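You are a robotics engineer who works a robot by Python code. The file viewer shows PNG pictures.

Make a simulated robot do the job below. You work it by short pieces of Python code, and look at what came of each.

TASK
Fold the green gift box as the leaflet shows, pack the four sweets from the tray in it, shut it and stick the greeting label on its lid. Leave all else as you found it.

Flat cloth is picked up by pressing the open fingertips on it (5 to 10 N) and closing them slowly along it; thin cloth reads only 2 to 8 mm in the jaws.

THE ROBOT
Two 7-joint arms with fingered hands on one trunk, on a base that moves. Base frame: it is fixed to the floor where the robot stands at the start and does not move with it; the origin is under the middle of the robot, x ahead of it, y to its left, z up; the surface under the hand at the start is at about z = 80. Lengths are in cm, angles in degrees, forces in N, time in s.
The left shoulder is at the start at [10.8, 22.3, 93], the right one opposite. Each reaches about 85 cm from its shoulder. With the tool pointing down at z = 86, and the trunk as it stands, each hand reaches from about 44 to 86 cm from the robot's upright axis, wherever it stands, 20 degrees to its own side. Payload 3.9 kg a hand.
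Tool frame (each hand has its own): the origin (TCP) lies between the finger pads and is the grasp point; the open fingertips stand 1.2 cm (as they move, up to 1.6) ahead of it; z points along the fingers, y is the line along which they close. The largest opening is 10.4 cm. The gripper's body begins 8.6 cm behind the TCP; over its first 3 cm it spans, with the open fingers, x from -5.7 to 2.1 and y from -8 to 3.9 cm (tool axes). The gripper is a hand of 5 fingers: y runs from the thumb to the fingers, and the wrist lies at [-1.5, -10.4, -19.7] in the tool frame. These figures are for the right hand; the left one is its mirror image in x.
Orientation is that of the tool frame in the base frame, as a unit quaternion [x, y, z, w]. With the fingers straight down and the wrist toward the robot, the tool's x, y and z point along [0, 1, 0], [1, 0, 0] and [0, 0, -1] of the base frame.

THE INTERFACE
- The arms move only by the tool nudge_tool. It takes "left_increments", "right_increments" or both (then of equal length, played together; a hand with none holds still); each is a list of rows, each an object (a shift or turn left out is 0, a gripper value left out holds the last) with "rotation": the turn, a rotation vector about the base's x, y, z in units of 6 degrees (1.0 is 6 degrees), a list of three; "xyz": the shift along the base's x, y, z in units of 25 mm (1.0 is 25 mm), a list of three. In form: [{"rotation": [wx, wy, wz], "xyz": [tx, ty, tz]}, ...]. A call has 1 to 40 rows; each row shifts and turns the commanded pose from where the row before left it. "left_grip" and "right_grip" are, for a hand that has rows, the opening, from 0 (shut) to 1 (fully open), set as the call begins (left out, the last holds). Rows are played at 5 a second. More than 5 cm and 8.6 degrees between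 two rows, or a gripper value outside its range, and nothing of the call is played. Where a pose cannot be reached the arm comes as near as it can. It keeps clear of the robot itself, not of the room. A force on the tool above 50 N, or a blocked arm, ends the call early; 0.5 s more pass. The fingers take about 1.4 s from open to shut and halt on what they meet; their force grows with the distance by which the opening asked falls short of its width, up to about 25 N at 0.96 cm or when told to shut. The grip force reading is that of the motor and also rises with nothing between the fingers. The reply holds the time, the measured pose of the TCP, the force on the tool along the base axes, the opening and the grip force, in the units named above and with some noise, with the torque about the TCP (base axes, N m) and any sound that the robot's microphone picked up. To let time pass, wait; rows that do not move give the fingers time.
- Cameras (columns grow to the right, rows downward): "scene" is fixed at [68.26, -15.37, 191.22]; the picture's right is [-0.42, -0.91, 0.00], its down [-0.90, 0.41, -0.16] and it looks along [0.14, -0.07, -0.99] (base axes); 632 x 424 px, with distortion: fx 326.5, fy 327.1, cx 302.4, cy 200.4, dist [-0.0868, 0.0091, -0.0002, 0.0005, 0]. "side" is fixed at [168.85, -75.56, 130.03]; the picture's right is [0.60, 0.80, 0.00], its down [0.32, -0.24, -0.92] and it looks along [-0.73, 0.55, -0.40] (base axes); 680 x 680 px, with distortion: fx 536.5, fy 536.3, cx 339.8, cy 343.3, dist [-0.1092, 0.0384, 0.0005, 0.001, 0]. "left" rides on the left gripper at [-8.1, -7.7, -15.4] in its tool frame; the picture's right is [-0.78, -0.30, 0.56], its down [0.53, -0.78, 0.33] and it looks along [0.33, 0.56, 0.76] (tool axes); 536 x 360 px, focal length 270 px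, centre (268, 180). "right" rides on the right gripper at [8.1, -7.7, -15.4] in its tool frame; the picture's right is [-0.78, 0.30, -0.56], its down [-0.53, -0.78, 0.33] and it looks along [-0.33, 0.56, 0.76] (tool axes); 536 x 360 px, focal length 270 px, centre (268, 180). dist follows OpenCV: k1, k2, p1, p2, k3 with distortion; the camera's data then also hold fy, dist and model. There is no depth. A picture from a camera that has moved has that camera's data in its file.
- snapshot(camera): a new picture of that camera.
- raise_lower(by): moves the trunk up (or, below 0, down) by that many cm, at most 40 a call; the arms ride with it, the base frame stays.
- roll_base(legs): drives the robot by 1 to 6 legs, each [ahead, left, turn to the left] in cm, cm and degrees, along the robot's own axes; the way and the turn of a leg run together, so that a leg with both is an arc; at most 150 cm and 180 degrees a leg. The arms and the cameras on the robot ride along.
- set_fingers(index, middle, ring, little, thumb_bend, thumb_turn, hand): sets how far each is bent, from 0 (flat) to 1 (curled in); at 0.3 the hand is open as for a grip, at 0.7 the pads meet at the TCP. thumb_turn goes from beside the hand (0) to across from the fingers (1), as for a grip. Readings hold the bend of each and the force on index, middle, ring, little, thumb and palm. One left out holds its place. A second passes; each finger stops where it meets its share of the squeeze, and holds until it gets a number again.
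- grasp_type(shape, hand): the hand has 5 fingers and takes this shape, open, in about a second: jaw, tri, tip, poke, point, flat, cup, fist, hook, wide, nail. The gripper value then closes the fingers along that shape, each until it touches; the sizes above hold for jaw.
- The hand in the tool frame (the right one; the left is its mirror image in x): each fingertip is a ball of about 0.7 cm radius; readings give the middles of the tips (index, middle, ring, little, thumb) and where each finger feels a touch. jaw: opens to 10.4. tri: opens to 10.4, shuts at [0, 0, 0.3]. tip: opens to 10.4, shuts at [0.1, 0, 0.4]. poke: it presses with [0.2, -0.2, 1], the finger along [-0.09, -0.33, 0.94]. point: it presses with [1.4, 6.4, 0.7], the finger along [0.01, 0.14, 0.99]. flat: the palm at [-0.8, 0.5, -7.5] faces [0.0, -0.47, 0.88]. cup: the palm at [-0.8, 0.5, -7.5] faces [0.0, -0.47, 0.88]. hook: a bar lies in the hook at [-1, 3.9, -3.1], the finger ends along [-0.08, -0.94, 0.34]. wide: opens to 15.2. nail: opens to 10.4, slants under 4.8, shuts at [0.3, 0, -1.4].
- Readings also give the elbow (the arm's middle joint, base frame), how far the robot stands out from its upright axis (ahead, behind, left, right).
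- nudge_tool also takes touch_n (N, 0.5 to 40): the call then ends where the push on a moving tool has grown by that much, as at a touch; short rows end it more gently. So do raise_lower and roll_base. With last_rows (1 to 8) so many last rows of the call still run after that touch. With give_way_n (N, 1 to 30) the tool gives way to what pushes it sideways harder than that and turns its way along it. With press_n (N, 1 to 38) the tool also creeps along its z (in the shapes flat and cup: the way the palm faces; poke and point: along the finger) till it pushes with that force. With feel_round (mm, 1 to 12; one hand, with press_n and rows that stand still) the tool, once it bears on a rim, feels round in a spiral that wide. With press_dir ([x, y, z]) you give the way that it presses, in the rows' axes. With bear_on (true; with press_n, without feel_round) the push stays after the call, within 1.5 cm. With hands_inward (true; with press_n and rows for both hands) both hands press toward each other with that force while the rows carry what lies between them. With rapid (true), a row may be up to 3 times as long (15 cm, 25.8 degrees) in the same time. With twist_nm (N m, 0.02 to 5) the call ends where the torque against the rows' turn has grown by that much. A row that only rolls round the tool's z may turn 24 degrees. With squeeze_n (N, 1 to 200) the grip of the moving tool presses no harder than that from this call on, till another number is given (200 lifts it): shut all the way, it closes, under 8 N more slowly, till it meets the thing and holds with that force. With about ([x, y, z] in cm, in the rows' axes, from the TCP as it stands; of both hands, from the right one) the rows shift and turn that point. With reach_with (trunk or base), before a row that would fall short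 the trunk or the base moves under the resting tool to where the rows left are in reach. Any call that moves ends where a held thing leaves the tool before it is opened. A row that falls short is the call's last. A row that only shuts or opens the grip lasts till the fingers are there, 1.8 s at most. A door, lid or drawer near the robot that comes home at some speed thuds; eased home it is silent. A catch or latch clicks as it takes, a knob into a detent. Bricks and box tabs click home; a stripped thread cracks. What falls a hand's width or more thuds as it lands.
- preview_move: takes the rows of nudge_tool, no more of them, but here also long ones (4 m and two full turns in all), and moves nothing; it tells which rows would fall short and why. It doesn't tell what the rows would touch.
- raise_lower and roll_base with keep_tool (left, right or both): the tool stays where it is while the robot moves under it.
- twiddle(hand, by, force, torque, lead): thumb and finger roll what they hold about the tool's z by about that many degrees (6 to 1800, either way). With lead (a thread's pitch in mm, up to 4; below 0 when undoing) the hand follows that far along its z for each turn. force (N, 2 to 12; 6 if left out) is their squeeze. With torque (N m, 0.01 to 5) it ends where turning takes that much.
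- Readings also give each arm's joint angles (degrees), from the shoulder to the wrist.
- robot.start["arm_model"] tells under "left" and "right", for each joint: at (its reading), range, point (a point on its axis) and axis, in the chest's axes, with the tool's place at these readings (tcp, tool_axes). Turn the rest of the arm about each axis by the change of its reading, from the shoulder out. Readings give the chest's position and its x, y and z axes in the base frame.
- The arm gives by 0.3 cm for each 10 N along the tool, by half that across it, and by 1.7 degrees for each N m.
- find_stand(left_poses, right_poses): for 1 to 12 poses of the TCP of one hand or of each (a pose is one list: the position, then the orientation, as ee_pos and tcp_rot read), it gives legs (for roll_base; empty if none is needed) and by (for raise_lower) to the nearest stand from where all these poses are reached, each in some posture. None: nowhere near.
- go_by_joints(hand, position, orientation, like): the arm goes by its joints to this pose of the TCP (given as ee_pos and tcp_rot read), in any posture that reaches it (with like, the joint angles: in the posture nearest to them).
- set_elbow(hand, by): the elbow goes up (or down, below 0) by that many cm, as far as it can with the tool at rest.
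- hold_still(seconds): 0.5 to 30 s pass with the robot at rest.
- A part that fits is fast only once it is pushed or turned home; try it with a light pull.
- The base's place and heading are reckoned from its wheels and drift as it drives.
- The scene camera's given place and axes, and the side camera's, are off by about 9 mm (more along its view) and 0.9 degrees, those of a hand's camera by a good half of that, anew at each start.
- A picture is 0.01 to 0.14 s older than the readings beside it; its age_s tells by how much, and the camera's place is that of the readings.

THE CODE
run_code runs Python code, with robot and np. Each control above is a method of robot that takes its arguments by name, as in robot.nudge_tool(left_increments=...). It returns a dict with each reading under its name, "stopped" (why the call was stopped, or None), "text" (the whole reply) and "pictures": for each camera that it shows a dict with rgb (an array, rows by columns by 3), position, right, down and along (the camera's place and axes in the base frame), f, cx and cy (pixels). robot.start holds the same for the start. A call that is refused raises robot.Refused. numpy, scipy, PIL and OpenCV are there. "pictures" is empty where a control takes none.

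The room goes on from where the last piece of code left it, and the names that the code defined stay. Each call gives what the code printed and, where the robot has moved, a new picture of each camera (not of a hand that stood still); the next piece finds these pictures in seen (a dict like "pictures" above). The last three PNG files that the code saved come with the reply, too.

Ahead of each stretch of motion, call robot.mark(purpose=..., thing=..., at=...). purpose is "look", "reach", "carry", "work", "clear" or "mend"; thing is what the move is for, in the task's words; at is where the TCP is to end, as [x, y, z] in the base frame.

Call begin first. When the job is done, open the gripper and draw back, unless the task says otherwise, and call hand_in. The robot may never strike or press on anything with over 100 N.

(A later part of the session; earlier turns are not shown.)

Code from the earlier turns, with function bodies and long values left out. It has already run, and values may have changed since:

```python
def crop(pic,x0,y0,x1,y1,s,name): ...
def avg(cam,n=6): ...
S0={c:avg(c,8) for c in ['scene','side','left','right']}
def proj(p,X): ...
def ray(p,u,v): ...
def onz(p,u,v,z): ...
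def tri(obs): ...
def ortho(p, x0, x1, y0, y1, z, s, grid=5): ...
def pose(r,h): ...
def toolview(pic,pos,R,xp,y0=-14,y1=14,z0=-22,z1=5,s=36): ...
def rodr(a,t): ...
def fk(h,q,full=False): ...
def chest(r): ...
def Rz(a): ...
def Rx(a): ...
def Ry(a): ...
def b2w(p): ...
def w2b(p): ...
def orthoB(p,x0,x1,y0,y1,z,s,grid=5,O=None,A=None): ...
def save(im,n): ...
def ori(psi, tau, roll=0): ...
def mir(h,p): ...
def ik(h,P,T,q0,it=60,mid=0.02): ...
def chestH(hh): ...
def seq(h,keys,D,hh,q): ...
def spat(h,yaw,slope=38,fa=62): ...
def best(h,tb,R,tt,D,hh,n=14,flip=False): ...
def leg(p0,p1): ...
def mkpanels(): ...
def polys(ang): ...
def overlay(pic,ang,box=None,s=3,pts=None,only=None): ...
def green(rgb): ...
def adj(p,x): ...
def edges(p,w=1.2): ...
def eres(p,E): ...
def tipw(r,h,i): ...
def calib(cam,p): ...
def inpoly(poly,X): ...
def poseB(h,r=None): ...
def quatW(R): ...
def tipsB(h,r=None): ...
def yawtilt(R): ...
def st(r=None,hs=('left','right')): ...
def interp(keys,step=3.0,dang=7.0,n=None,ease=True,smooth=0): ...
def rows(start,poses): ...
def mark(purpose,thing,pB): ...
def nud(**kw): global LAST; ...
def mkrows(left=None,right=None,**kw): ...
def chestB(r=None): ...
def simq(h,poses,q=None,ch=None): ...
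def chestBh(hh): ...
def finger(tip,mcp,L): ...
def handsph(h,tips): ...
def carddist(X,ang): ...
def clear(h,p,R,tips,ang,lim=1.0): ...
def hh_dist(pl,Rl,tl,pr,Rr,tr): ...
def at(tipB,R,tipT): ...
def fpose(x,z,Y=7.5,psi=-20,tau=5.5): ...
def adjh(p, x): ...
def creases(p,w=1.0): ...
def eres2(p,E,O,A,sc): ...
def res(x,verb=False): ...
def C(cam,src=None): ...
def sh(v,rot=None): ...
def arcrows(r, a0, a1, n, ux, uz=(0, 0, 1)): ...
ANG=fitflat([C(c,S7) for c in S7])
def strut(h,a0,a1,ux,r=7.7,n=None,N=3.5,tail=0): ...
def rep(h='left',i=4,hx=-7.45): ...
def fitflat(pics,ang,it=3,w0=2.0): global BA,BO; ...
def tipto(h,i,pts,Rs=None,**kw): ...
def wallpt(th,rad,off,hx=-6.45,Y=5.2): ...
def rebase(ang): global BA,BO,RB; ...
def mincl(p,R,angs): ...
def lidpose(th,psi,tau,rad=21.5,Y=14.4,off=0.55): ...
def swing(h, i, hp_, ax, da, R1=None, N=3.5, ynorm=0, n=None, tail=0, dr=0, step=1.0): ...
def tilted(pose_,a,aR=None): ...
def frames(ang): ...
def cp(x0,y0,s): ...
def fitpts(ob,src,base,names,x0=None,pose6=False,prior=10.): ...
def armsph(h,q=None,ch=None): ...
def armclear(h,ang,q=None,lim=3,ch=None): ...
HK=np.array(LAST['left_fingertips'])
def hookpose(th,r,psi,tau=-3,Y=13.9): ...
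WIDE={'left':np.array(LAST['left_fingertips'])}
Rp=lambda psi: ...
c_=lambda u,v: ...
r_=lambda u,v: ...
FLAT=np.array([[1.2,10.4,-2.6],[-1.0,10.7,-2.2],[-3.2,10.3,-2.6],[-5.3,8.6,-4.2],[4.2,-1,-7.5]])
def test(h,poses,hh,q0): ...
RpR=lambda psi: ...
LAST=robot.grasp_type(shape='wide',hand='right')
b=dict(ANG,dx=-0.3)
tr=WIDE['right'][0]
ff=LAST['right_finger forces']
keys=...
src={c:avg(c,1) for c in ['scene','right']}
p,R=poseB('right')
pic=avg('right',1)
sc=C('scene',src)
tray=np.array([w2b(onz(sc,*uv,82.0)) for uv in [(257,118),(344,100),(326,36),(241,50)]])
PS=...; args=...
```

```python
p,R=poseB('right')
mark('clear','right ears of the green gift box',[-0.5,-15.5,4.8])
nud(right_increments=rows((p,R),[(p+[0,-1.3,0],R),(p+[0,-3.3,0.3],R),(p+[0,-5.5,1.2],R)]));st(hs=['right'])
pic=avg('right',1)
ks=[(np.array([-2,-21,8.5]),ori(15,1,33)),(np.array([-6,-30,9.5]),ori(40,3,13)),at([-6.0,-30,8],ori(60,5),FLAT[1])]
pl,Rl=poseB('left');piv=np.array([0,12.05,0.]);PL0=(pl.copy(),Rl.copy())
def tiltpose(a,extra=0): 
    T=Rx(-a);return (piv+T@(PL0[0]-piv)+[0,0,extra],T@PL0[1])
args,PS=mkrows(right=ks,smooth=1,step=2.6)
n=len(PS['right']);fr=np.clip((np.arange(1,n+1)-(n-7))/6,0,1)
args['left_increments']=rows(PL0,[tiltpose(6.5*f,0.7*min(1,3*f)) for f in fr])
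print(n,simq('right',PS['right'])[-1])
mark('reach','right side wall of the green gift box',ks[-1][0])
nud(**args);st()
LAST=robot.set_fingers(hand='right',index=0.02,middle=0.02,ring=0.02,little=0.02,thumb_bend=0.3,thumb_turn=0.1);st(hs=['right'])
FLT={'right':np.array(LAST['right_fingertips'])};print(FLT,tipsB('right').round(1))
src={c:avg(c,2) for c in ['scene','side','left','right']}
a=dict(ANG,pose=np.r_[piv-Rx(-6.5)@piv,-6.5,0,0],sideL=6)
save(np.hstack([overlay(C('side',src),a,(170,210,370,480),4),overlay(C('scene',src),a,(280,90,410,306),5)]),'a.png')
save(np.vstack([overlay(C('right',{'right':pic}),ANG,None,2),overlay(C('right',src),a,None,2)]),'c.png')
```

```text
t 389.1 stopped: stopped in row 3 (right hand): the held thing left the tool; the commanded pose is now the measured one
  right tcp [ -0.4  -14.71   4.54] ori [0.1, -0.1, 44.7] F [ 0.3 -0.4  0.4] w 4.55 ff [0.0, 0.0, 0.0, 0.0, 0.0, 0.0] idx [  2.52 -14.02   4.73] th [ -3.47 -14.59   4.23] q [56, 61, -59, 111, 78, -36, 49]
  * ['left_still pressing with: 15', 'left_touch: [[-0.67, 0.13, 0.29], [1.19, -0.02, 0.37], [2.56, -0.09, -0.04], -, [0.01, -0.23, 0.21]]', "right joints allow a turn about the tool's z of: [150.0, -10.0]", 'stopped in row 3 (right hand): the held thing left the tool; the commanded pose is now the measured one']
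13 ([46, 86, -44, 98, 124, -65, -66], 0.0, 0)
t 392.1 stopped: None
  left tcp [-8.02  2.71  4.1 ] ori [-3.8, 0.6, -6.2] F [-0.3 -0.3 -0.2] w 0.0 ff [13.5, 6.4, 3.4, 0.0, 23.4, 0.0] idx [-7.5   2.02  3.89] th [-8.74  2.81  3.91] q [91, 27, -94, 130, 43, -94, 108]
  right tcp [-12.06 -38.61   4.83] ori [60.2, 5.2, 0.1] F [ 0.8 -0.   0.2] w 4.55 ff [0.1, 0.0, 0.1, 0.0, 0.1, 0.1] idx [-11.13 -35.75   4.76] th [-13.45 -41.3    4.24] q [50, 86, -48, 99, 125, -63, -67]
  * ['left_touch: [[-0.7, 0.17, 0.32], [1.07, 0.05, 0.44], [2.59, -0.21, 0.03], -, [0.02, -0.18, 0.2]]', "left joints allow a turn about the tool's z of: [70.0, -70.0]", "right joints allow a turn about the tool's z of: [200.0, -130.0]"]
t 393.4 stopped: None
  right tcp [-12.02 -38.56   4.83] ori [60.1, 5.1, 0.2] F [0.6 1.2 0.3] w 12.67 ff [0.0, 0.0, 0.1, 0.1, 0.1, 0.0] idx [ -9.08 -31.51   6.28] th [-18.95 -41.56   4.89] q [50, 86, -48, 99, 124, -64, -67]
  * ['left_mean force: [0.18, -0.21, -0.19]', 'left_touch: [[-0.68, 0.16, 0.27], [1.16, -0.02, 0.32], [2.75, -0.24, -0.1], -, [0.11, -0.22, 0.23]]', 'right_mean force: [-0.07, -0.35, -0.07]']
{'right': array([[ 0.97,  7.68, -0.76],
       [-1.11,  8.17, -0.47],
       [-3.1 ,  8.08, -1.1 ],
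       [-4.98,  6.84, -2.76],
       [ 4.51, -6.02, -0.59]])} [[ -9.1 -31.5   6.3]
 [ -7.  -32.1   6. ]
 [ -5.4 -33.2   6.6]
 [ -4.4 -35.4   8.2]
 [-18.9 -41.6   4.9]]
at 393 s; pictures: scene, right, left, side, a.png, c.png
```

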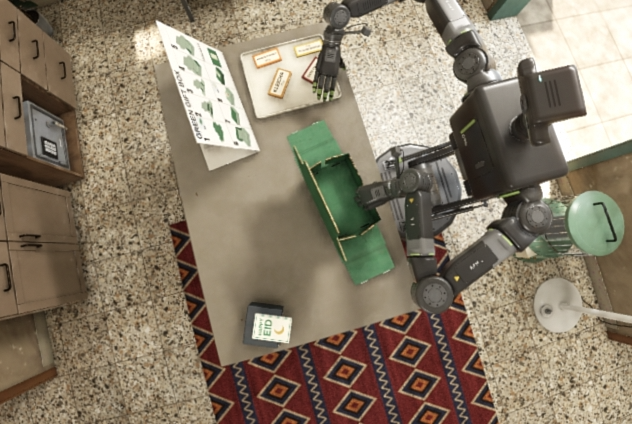

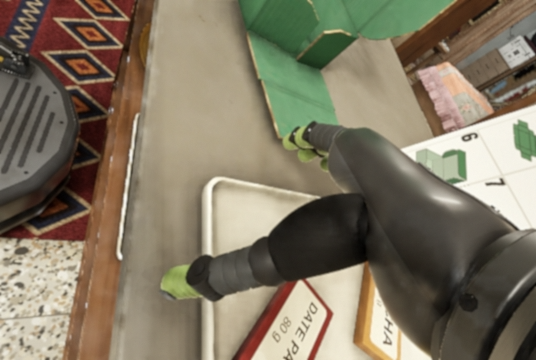

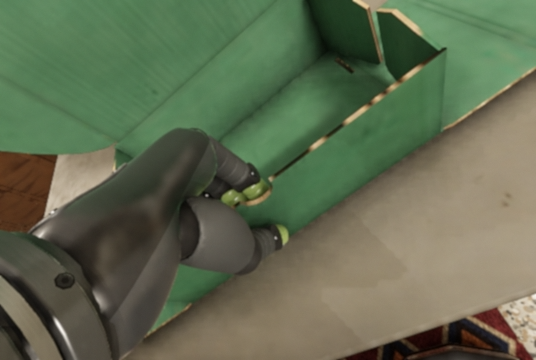

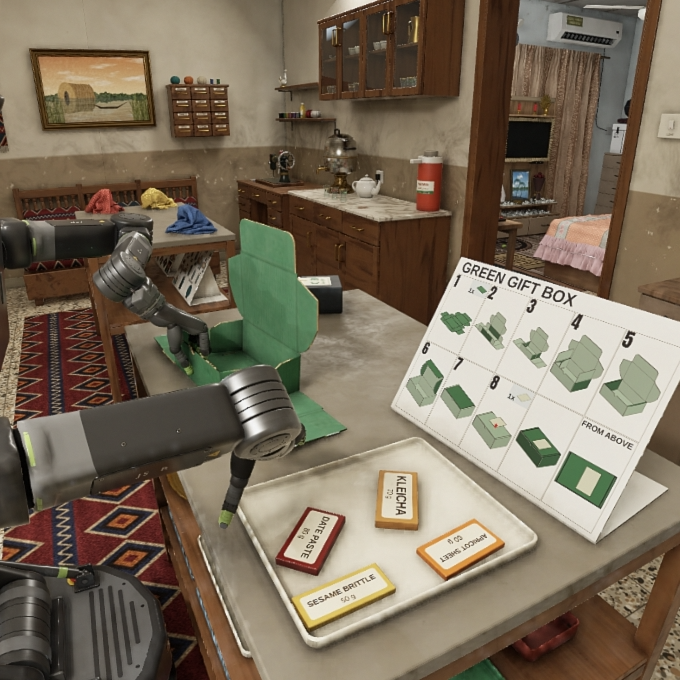

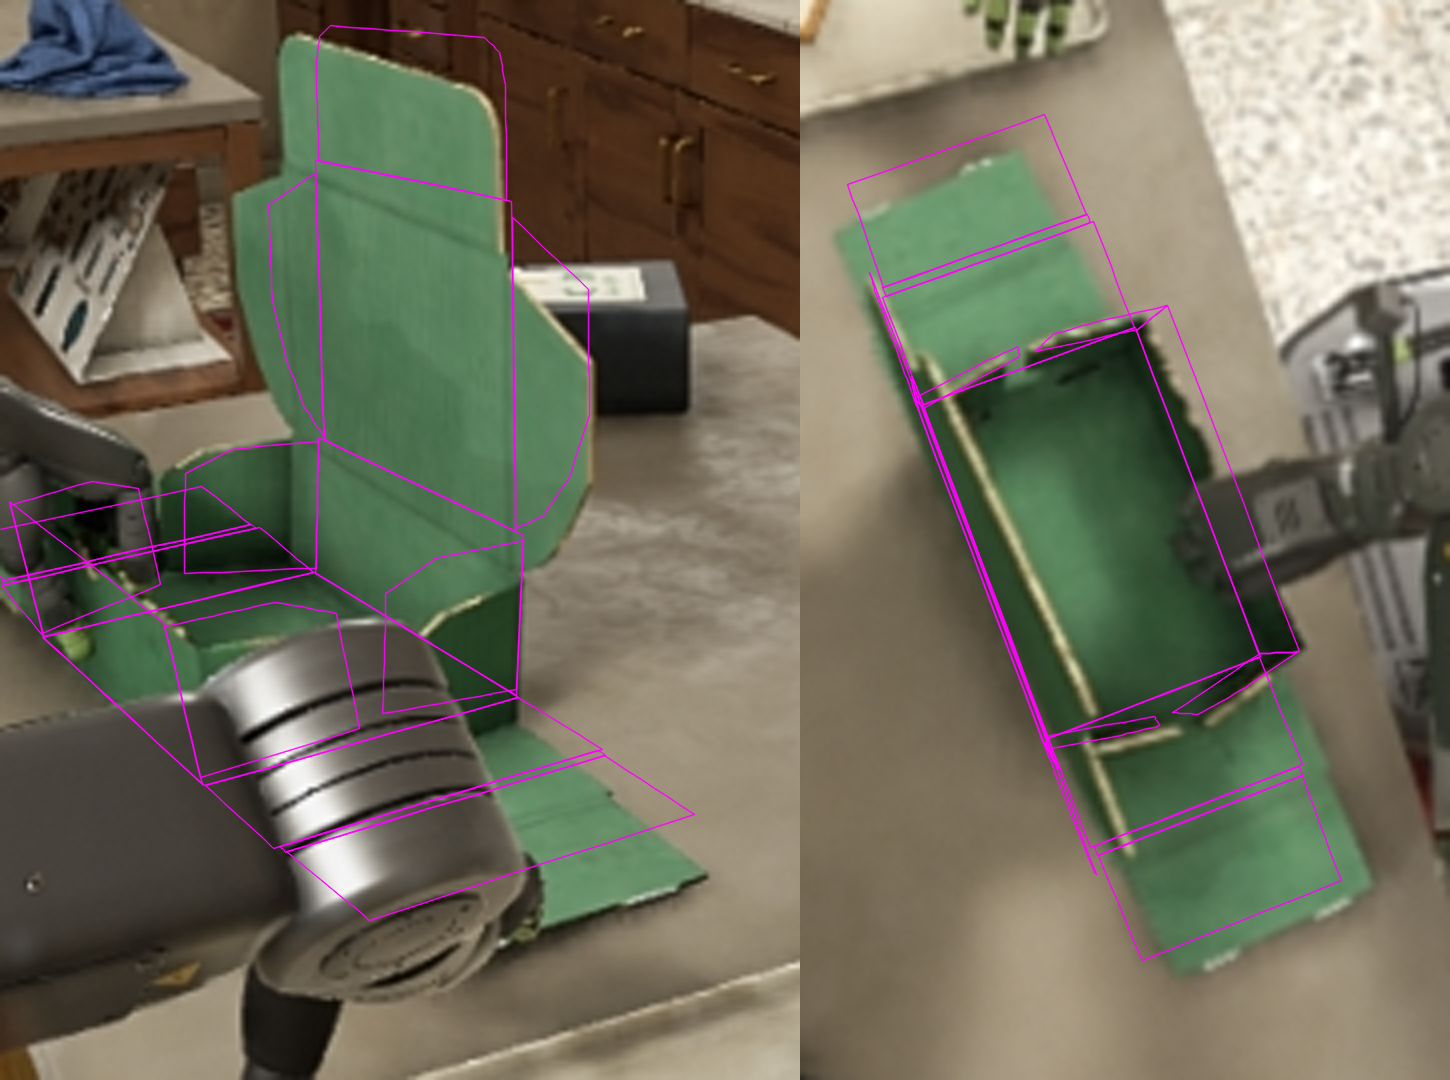

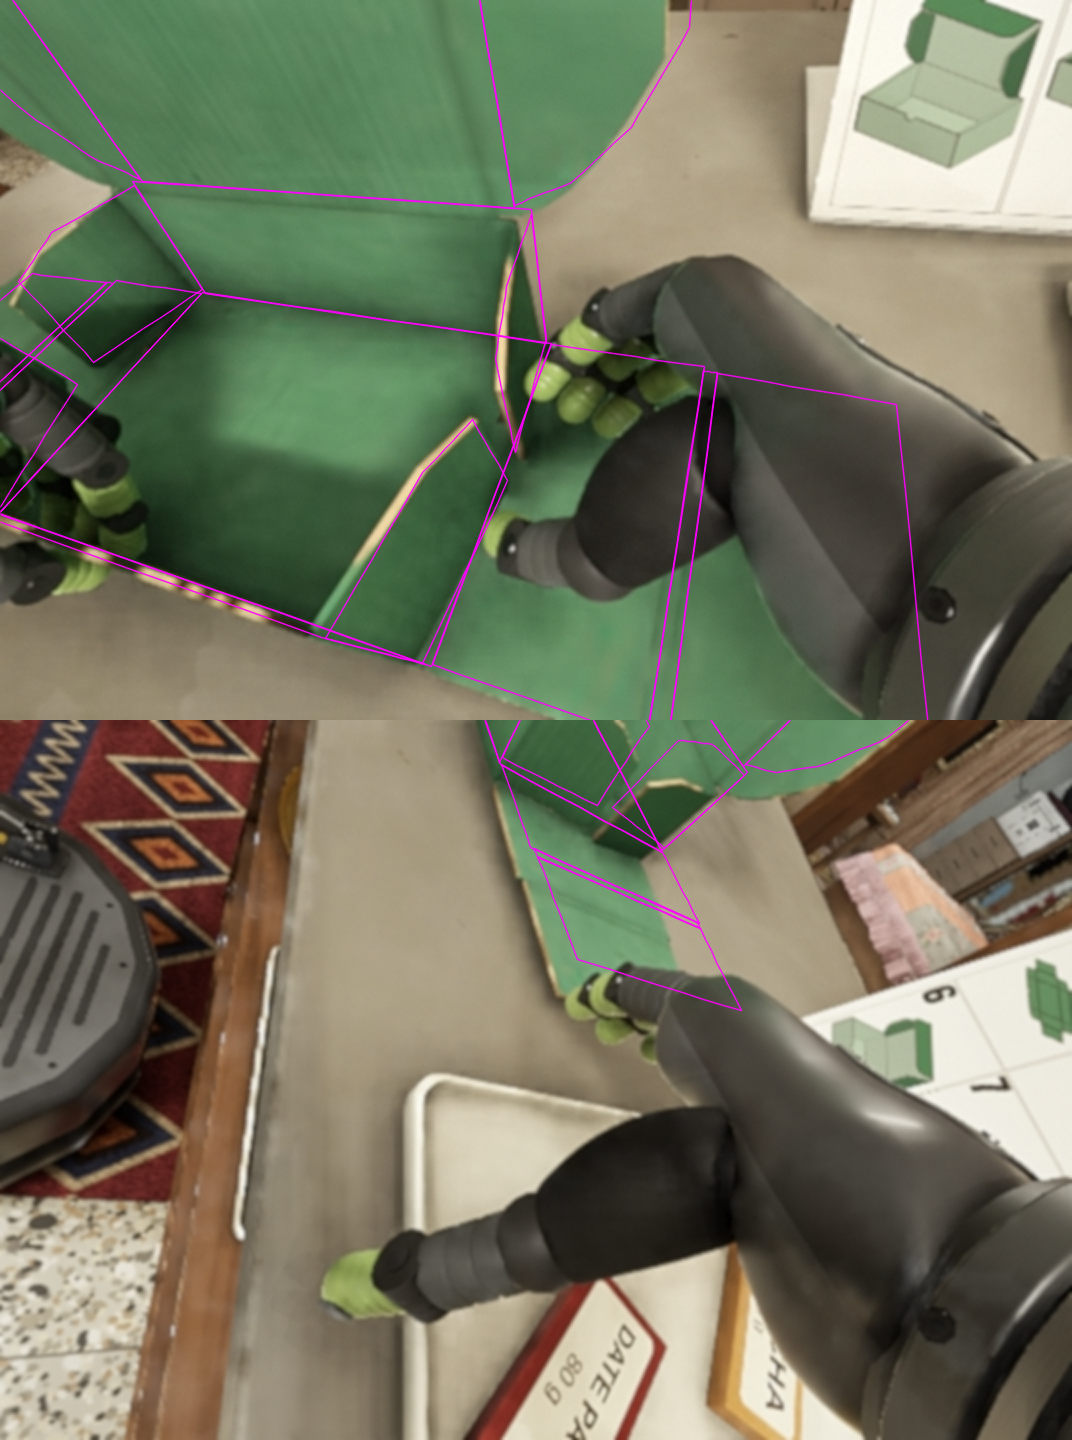

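```python
LAST=robot.hold_still(seconds=0.5);st();print(LAST['right_fingertips'],LAST['right_bend'],HK)
src={c:avg(c,2) for c in ['scene','side','left','right']}
save(np.hstack([overlay(C('side',src),None,(150,210,370,480),4),overlay(C('scene',src),None,(280,90,410,306),5)]),'a.png')
save(np.vstack([overlay(C('left',src),None,None,2),overlay(C('right',src),None,None,2)]),'c.png')
```

```text
t 393.9 stopped: None
  left tcp [-8.01  2.7   4.09] ori [-3.8, 0.7, -6.2] F [-0.  -0.7  0.3] w 0.0 ff [12.3, 7.8, 1.7, 0.1, 22.0, 0.1] idx [-7.44  2.24  3.86] th [-8.61  2.82  3.88] q [91, 27, -94, 130, 43, -94, 108]
  right tcp [-12.03 -38.57   4.82] ori [60.1, 5.1, 0.2] F [ 0.1  0.8 -0.3] w 14.28 ff [0.1, 0.1, 0.0, 0.0, 0.0, 0.0] idx [ -8.53 -30.31   7.58] th [-20.56 -40.35   6.  ] q [50, 86, -48, 99, 124, -64, -67]
  * ['left_mean force: [0.45, 0.16, 0.06]', 'left_touch: [[-0.39, 0.13, 0.24], [1.16, 0.03, 0.35], [2.77, -0.19, -0.08], -, [0.13, -0.23, 0.19]]', 'right_mean force: [-0.02, -0.03, -0.3]']
[[1.1, 9.12, -1.95], [-1.04, 9.4, -1.06], [-3.15, 9.19, -1.95], [-5.25, 7.39, -3.52], [6.51, -5.67, -1.68]] [0.05, 0.09, 0.05, 0.03, 0.32, 0.6] [[ -0.84   3.27  -1.68]
 [  1.     3.53  -1.01]
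 [  2.93   3.15  -1.58]
 [  4.64   2.15  -3.05]
 [-10.39  -3.66  -6.29]]
at 394 s; pictures: scene, right, side, a.png, c.png
```

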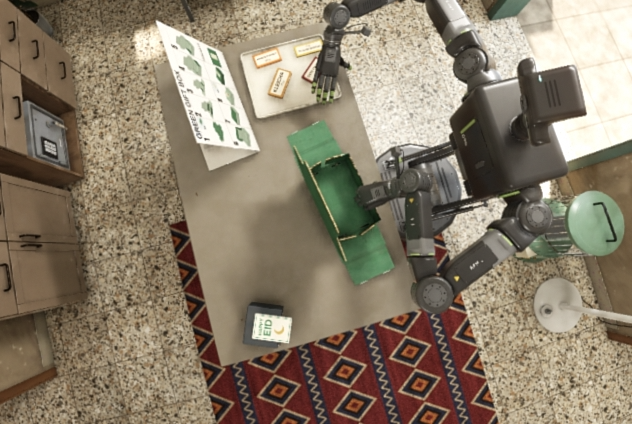

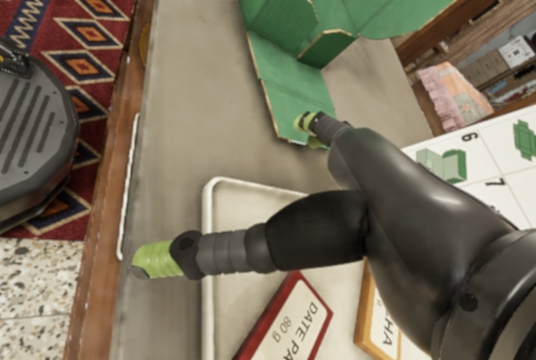

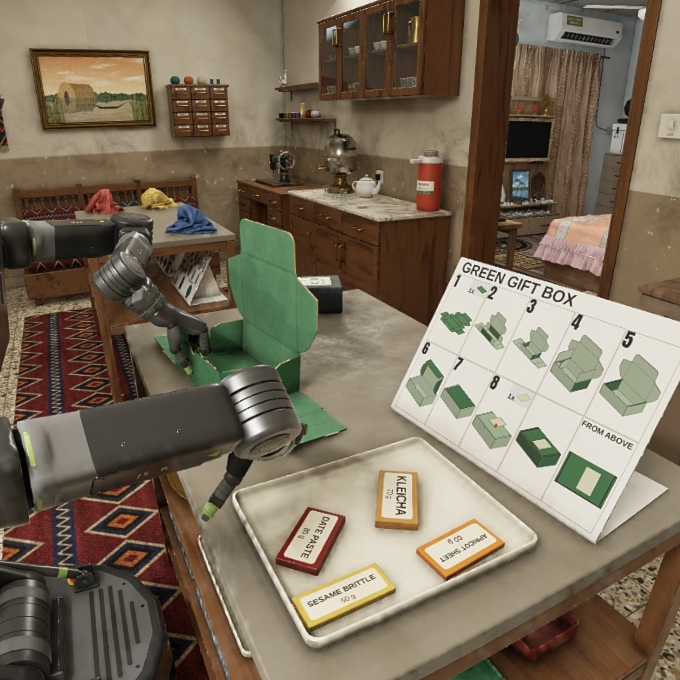

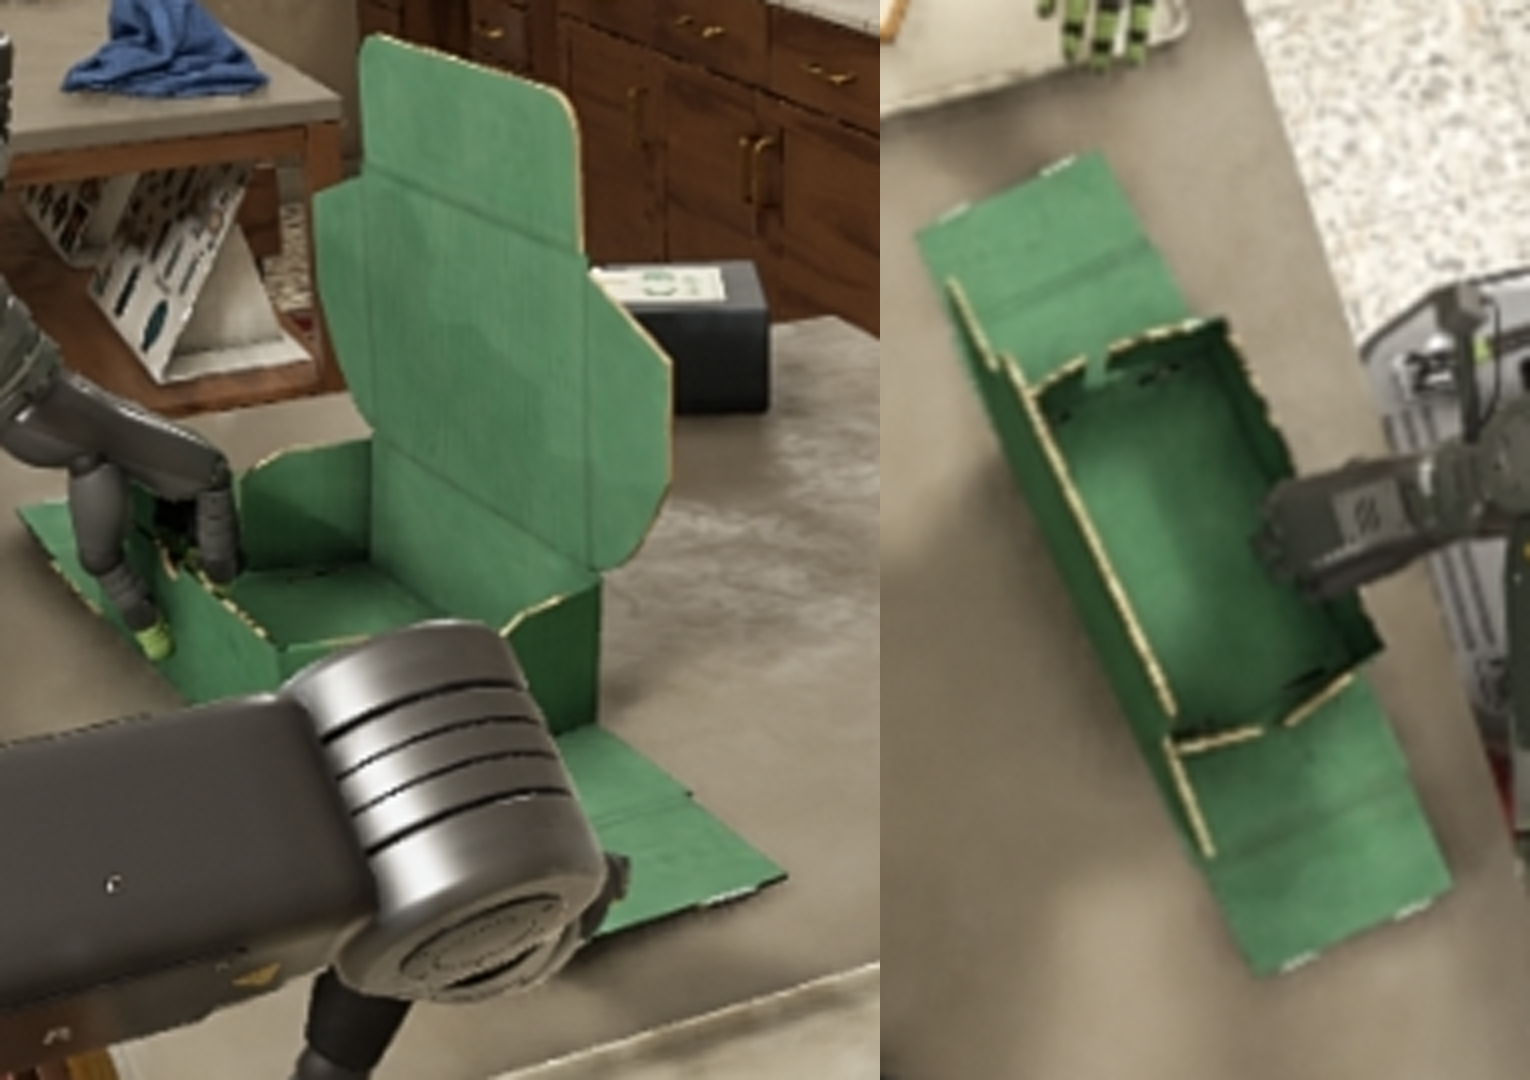

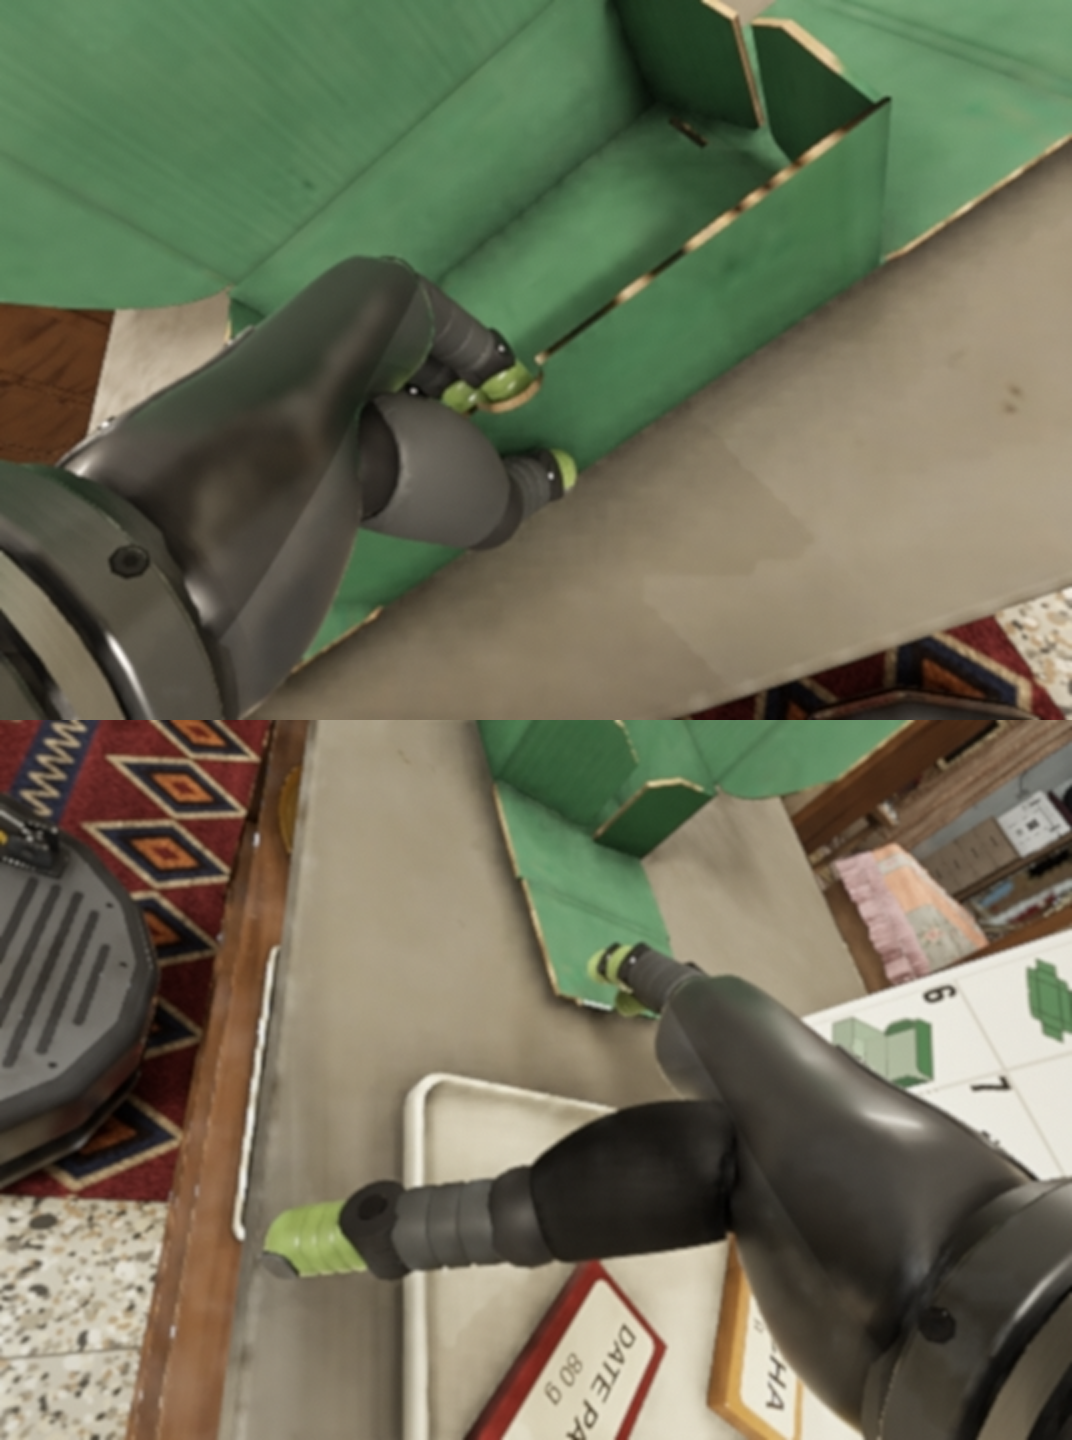

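```python
s_=cp(150,210,4);c0=cp(280,90,5);c_=lambda u,v:c0(u-880,v);l_=cp(0,0,2);r_=lambda u,v:l_(u,v-720)
ob=[('side','inR',(7.25,-28),s_(787,876)),('side','sideR',(7.75,-19.85),s_(692,793)),('side','base',(7.8,-12.05),s_(598,727)),('side','inL',(-7.25,28),s_(18,511)),('side','dustR',(27.75,-17.85),s_(670,362)),('side','back',(15.55,-11.8),s_(598,577)),('side','front',(-15.5,-11.8),s_(276,647)),('side','dustL',(27.75,17.85),s_(316,194)),
('scene','inR',(7.25,-28),c_(915,234)),('scene','inR',(-7.25,-28),c_(1102,149)),('scene','inL',(7.25,28),c_(1258,977)),('scene','inL',(-7.25,28),c_(1452,884)),('scene','front',(-15.5,11.8),c_(1385,648)),('scene','front',(-15.5,-11.8),c_(1226,318)),('scene','dustL',(27.75,17.85),c_(1211,855)),('scene','dustR',(27.75,-17.85),c_(951,282)),
('left','front',(-15.5,-11.8),l_(888,100)),('left','base',(-7.8,-12.05),l_(885,260)),('left','base',(-7.8,12.05),l_(380,610)),('left','back',(15.55,11.8),l_(230,291)),
('right','base',(-7.8,-12.05),r_(496,786)),('right','sideR',(-7.75,-19.85),r_(517,877)),('right','inR',(-7.25,-28),r_(557,993)),('right','base',(7.8,-12.05),r_(642,856)),('right','back',(15.55,-11.8),r_(713,791))]
a=fitpts(ob,src,dict(ANG,sideL=0,sideR=0),['front','back','lid','sideL','sideR'],x0=[0,0,0.6,-1,4,2],pose6=True,prior=10)
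print(np.round(polys(a)['inR'],1),np.round(polys(a)['base'],1),np.round(polys(a)['inL'],1))
save(np.hstack([overlay(C('side',src),a,(150,210,370,480),4),overlay(C('scene',src),a,(280,90,410,306),5)]),'a.png')
```

```text
rms 0.99 {'front': np.float64(85.6), 'back': np.float64(90.0), 'lid': np.float64(2.4), 'sideL': np.float64(1.1), 'sideR': np.float64(-0.8)} [ 0.1  1.3  0.7 -0.1  3.8  3.3]
[[ -6.2 -19.6   1.2]
 [  8.7 -18.8   0.2]
 [  8.9 -26.3   0.1]
 [ -5.5 -27.1   1.1]] [[ -7.  -11.2   1.4]
 [  8.5 -10.3   0.3]
 [  7.1  13.7   0.3]
 [ -8.4  12.8   1.4]] [[-8.5 21.3  1.5]
 [ 6.3 22.2  0.5]
 [ 5.7 29.6  0.7]
 [-8.8 28.8  1.6]]
at 394 s; pictures: a.png
```

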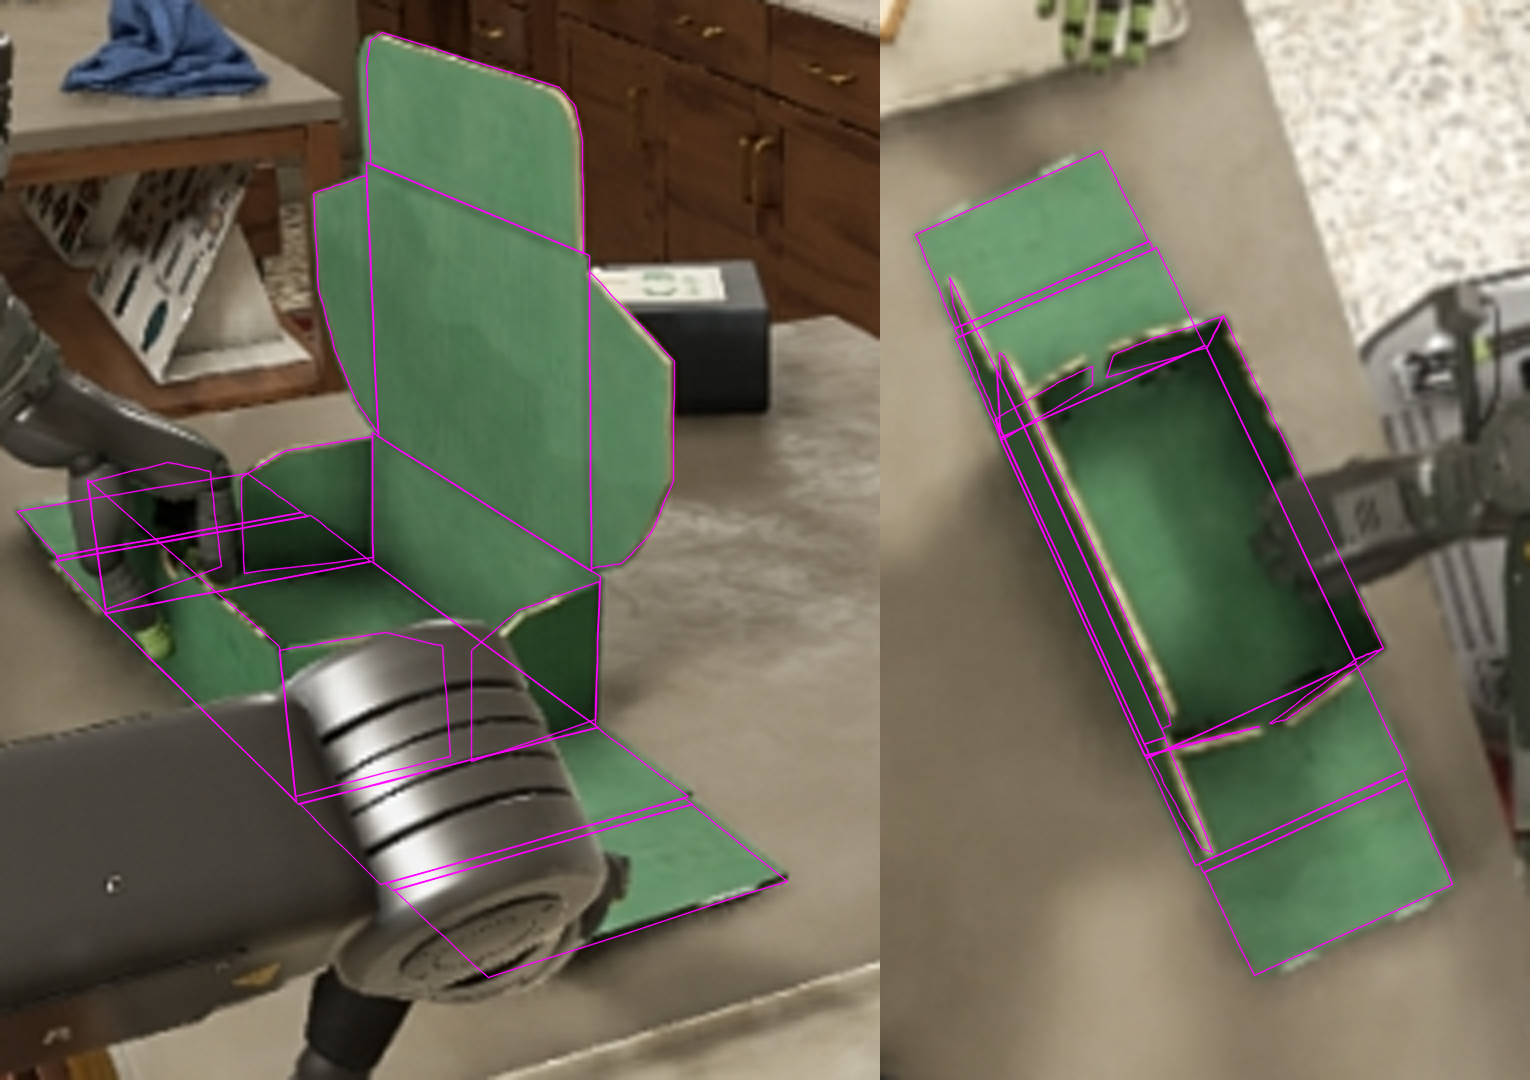

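```python
pivb=np.array([7.9,0,0.1])
def pitchpose(a):
    T=Ry(a);return (pivb+T@(PL0[0]-pivb)+[0,0,0.1],T@PL0[1])
keys=[pitchpose(9),pitchpose(13),pitchpose(17)]
print([np.round(k[0],1) for k in keys],yawtilt(keys[-1][1]),simq('left',keys))
args,PS=mkrows(left=keys,step=0.9,dang=3)
mark('work','front wall of the green gift box (to lift the side panel)',keys[-1][0])
nud(**args);st();print(LAST['right_fingertips'],LAST['right_bend'])
src={c:avg(c,2) for c in ['scene','side','left','right']}
a=dict(ANG,back=88,lid=2,pose=np.r_[pivb-Ry(17)@pivb,0,17,0])
save(np.hstack([overlay(C('side',src),a,(150,210,370,480),4),overlay(C('scene',src),a,(280,90,410,306),5)]),'a.png')
save(np.vstack([overlay(C('left',src),a,None,2),overlay(C('right',src),a,None,2)]),'c.png')
```

```text
[array([-7.1,  2. ,  5.4]), array([-6.7,  2. ,  6.4]), array([-6.3,  2. ,  7.4])] [-3.5, -16.6, -1.4] [([97, 23, -92, 120, 60, -93, 100], 0.0, 0), ([99, 24, -92, 117, 67, -90, 97], 0.0, 0), ([101, 24, -92, 113, 73, -88, 94], 0.0, 0)]
t 396.0 stopped: None
  left tcp [-6.03  1.73  7.34] ori [-3.0, -16.7, -1.7] F [0.  0.6 0. ] w 0.01 ff [16.1, 4.7, 1.4, 0.0, 21.7, 0.1] idx [-5.57  1.19  6.87] th [-6.67  1.87  7.33] q [95, 24, -86, 114, 68, -93, 92]
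  right tcp [-12.01 -38.56   4.82] ori [60.1, 5.1, 0.2] F [-0.7 -0.1  0. ] w 15.08 ff [0.1, 0.0, 0.0, 0.0, 0.0, 0.1] idx [ -8.43 -30.01   7.85] th [-23.1  -36.87  11.2 ] q [50, 86, -48, 99, 125, -64, -67]
  * ['left_touch: [[-0.57, 0.24, 0.34], [1.03, 0.05, 0.4], [2.66, -0.22, -0.05], -, [0.01, -0.18, 0.22]]', "left joints allow a turn about the tool's z of: [230.0, -130.0]"]
[[1.17, 9.43, -2.19], [-1.11, 10.43, -1.67], [-3.22, 9.61, -2.22], [-5.32, 7.48, -3.49], [10.47, -3.48, -6.69]] [0.03, 0.02, 0.02, 0.02, 0.29, 0.1]
at 396 s; pictures: scene, right, left, side, a.png, c.png
```

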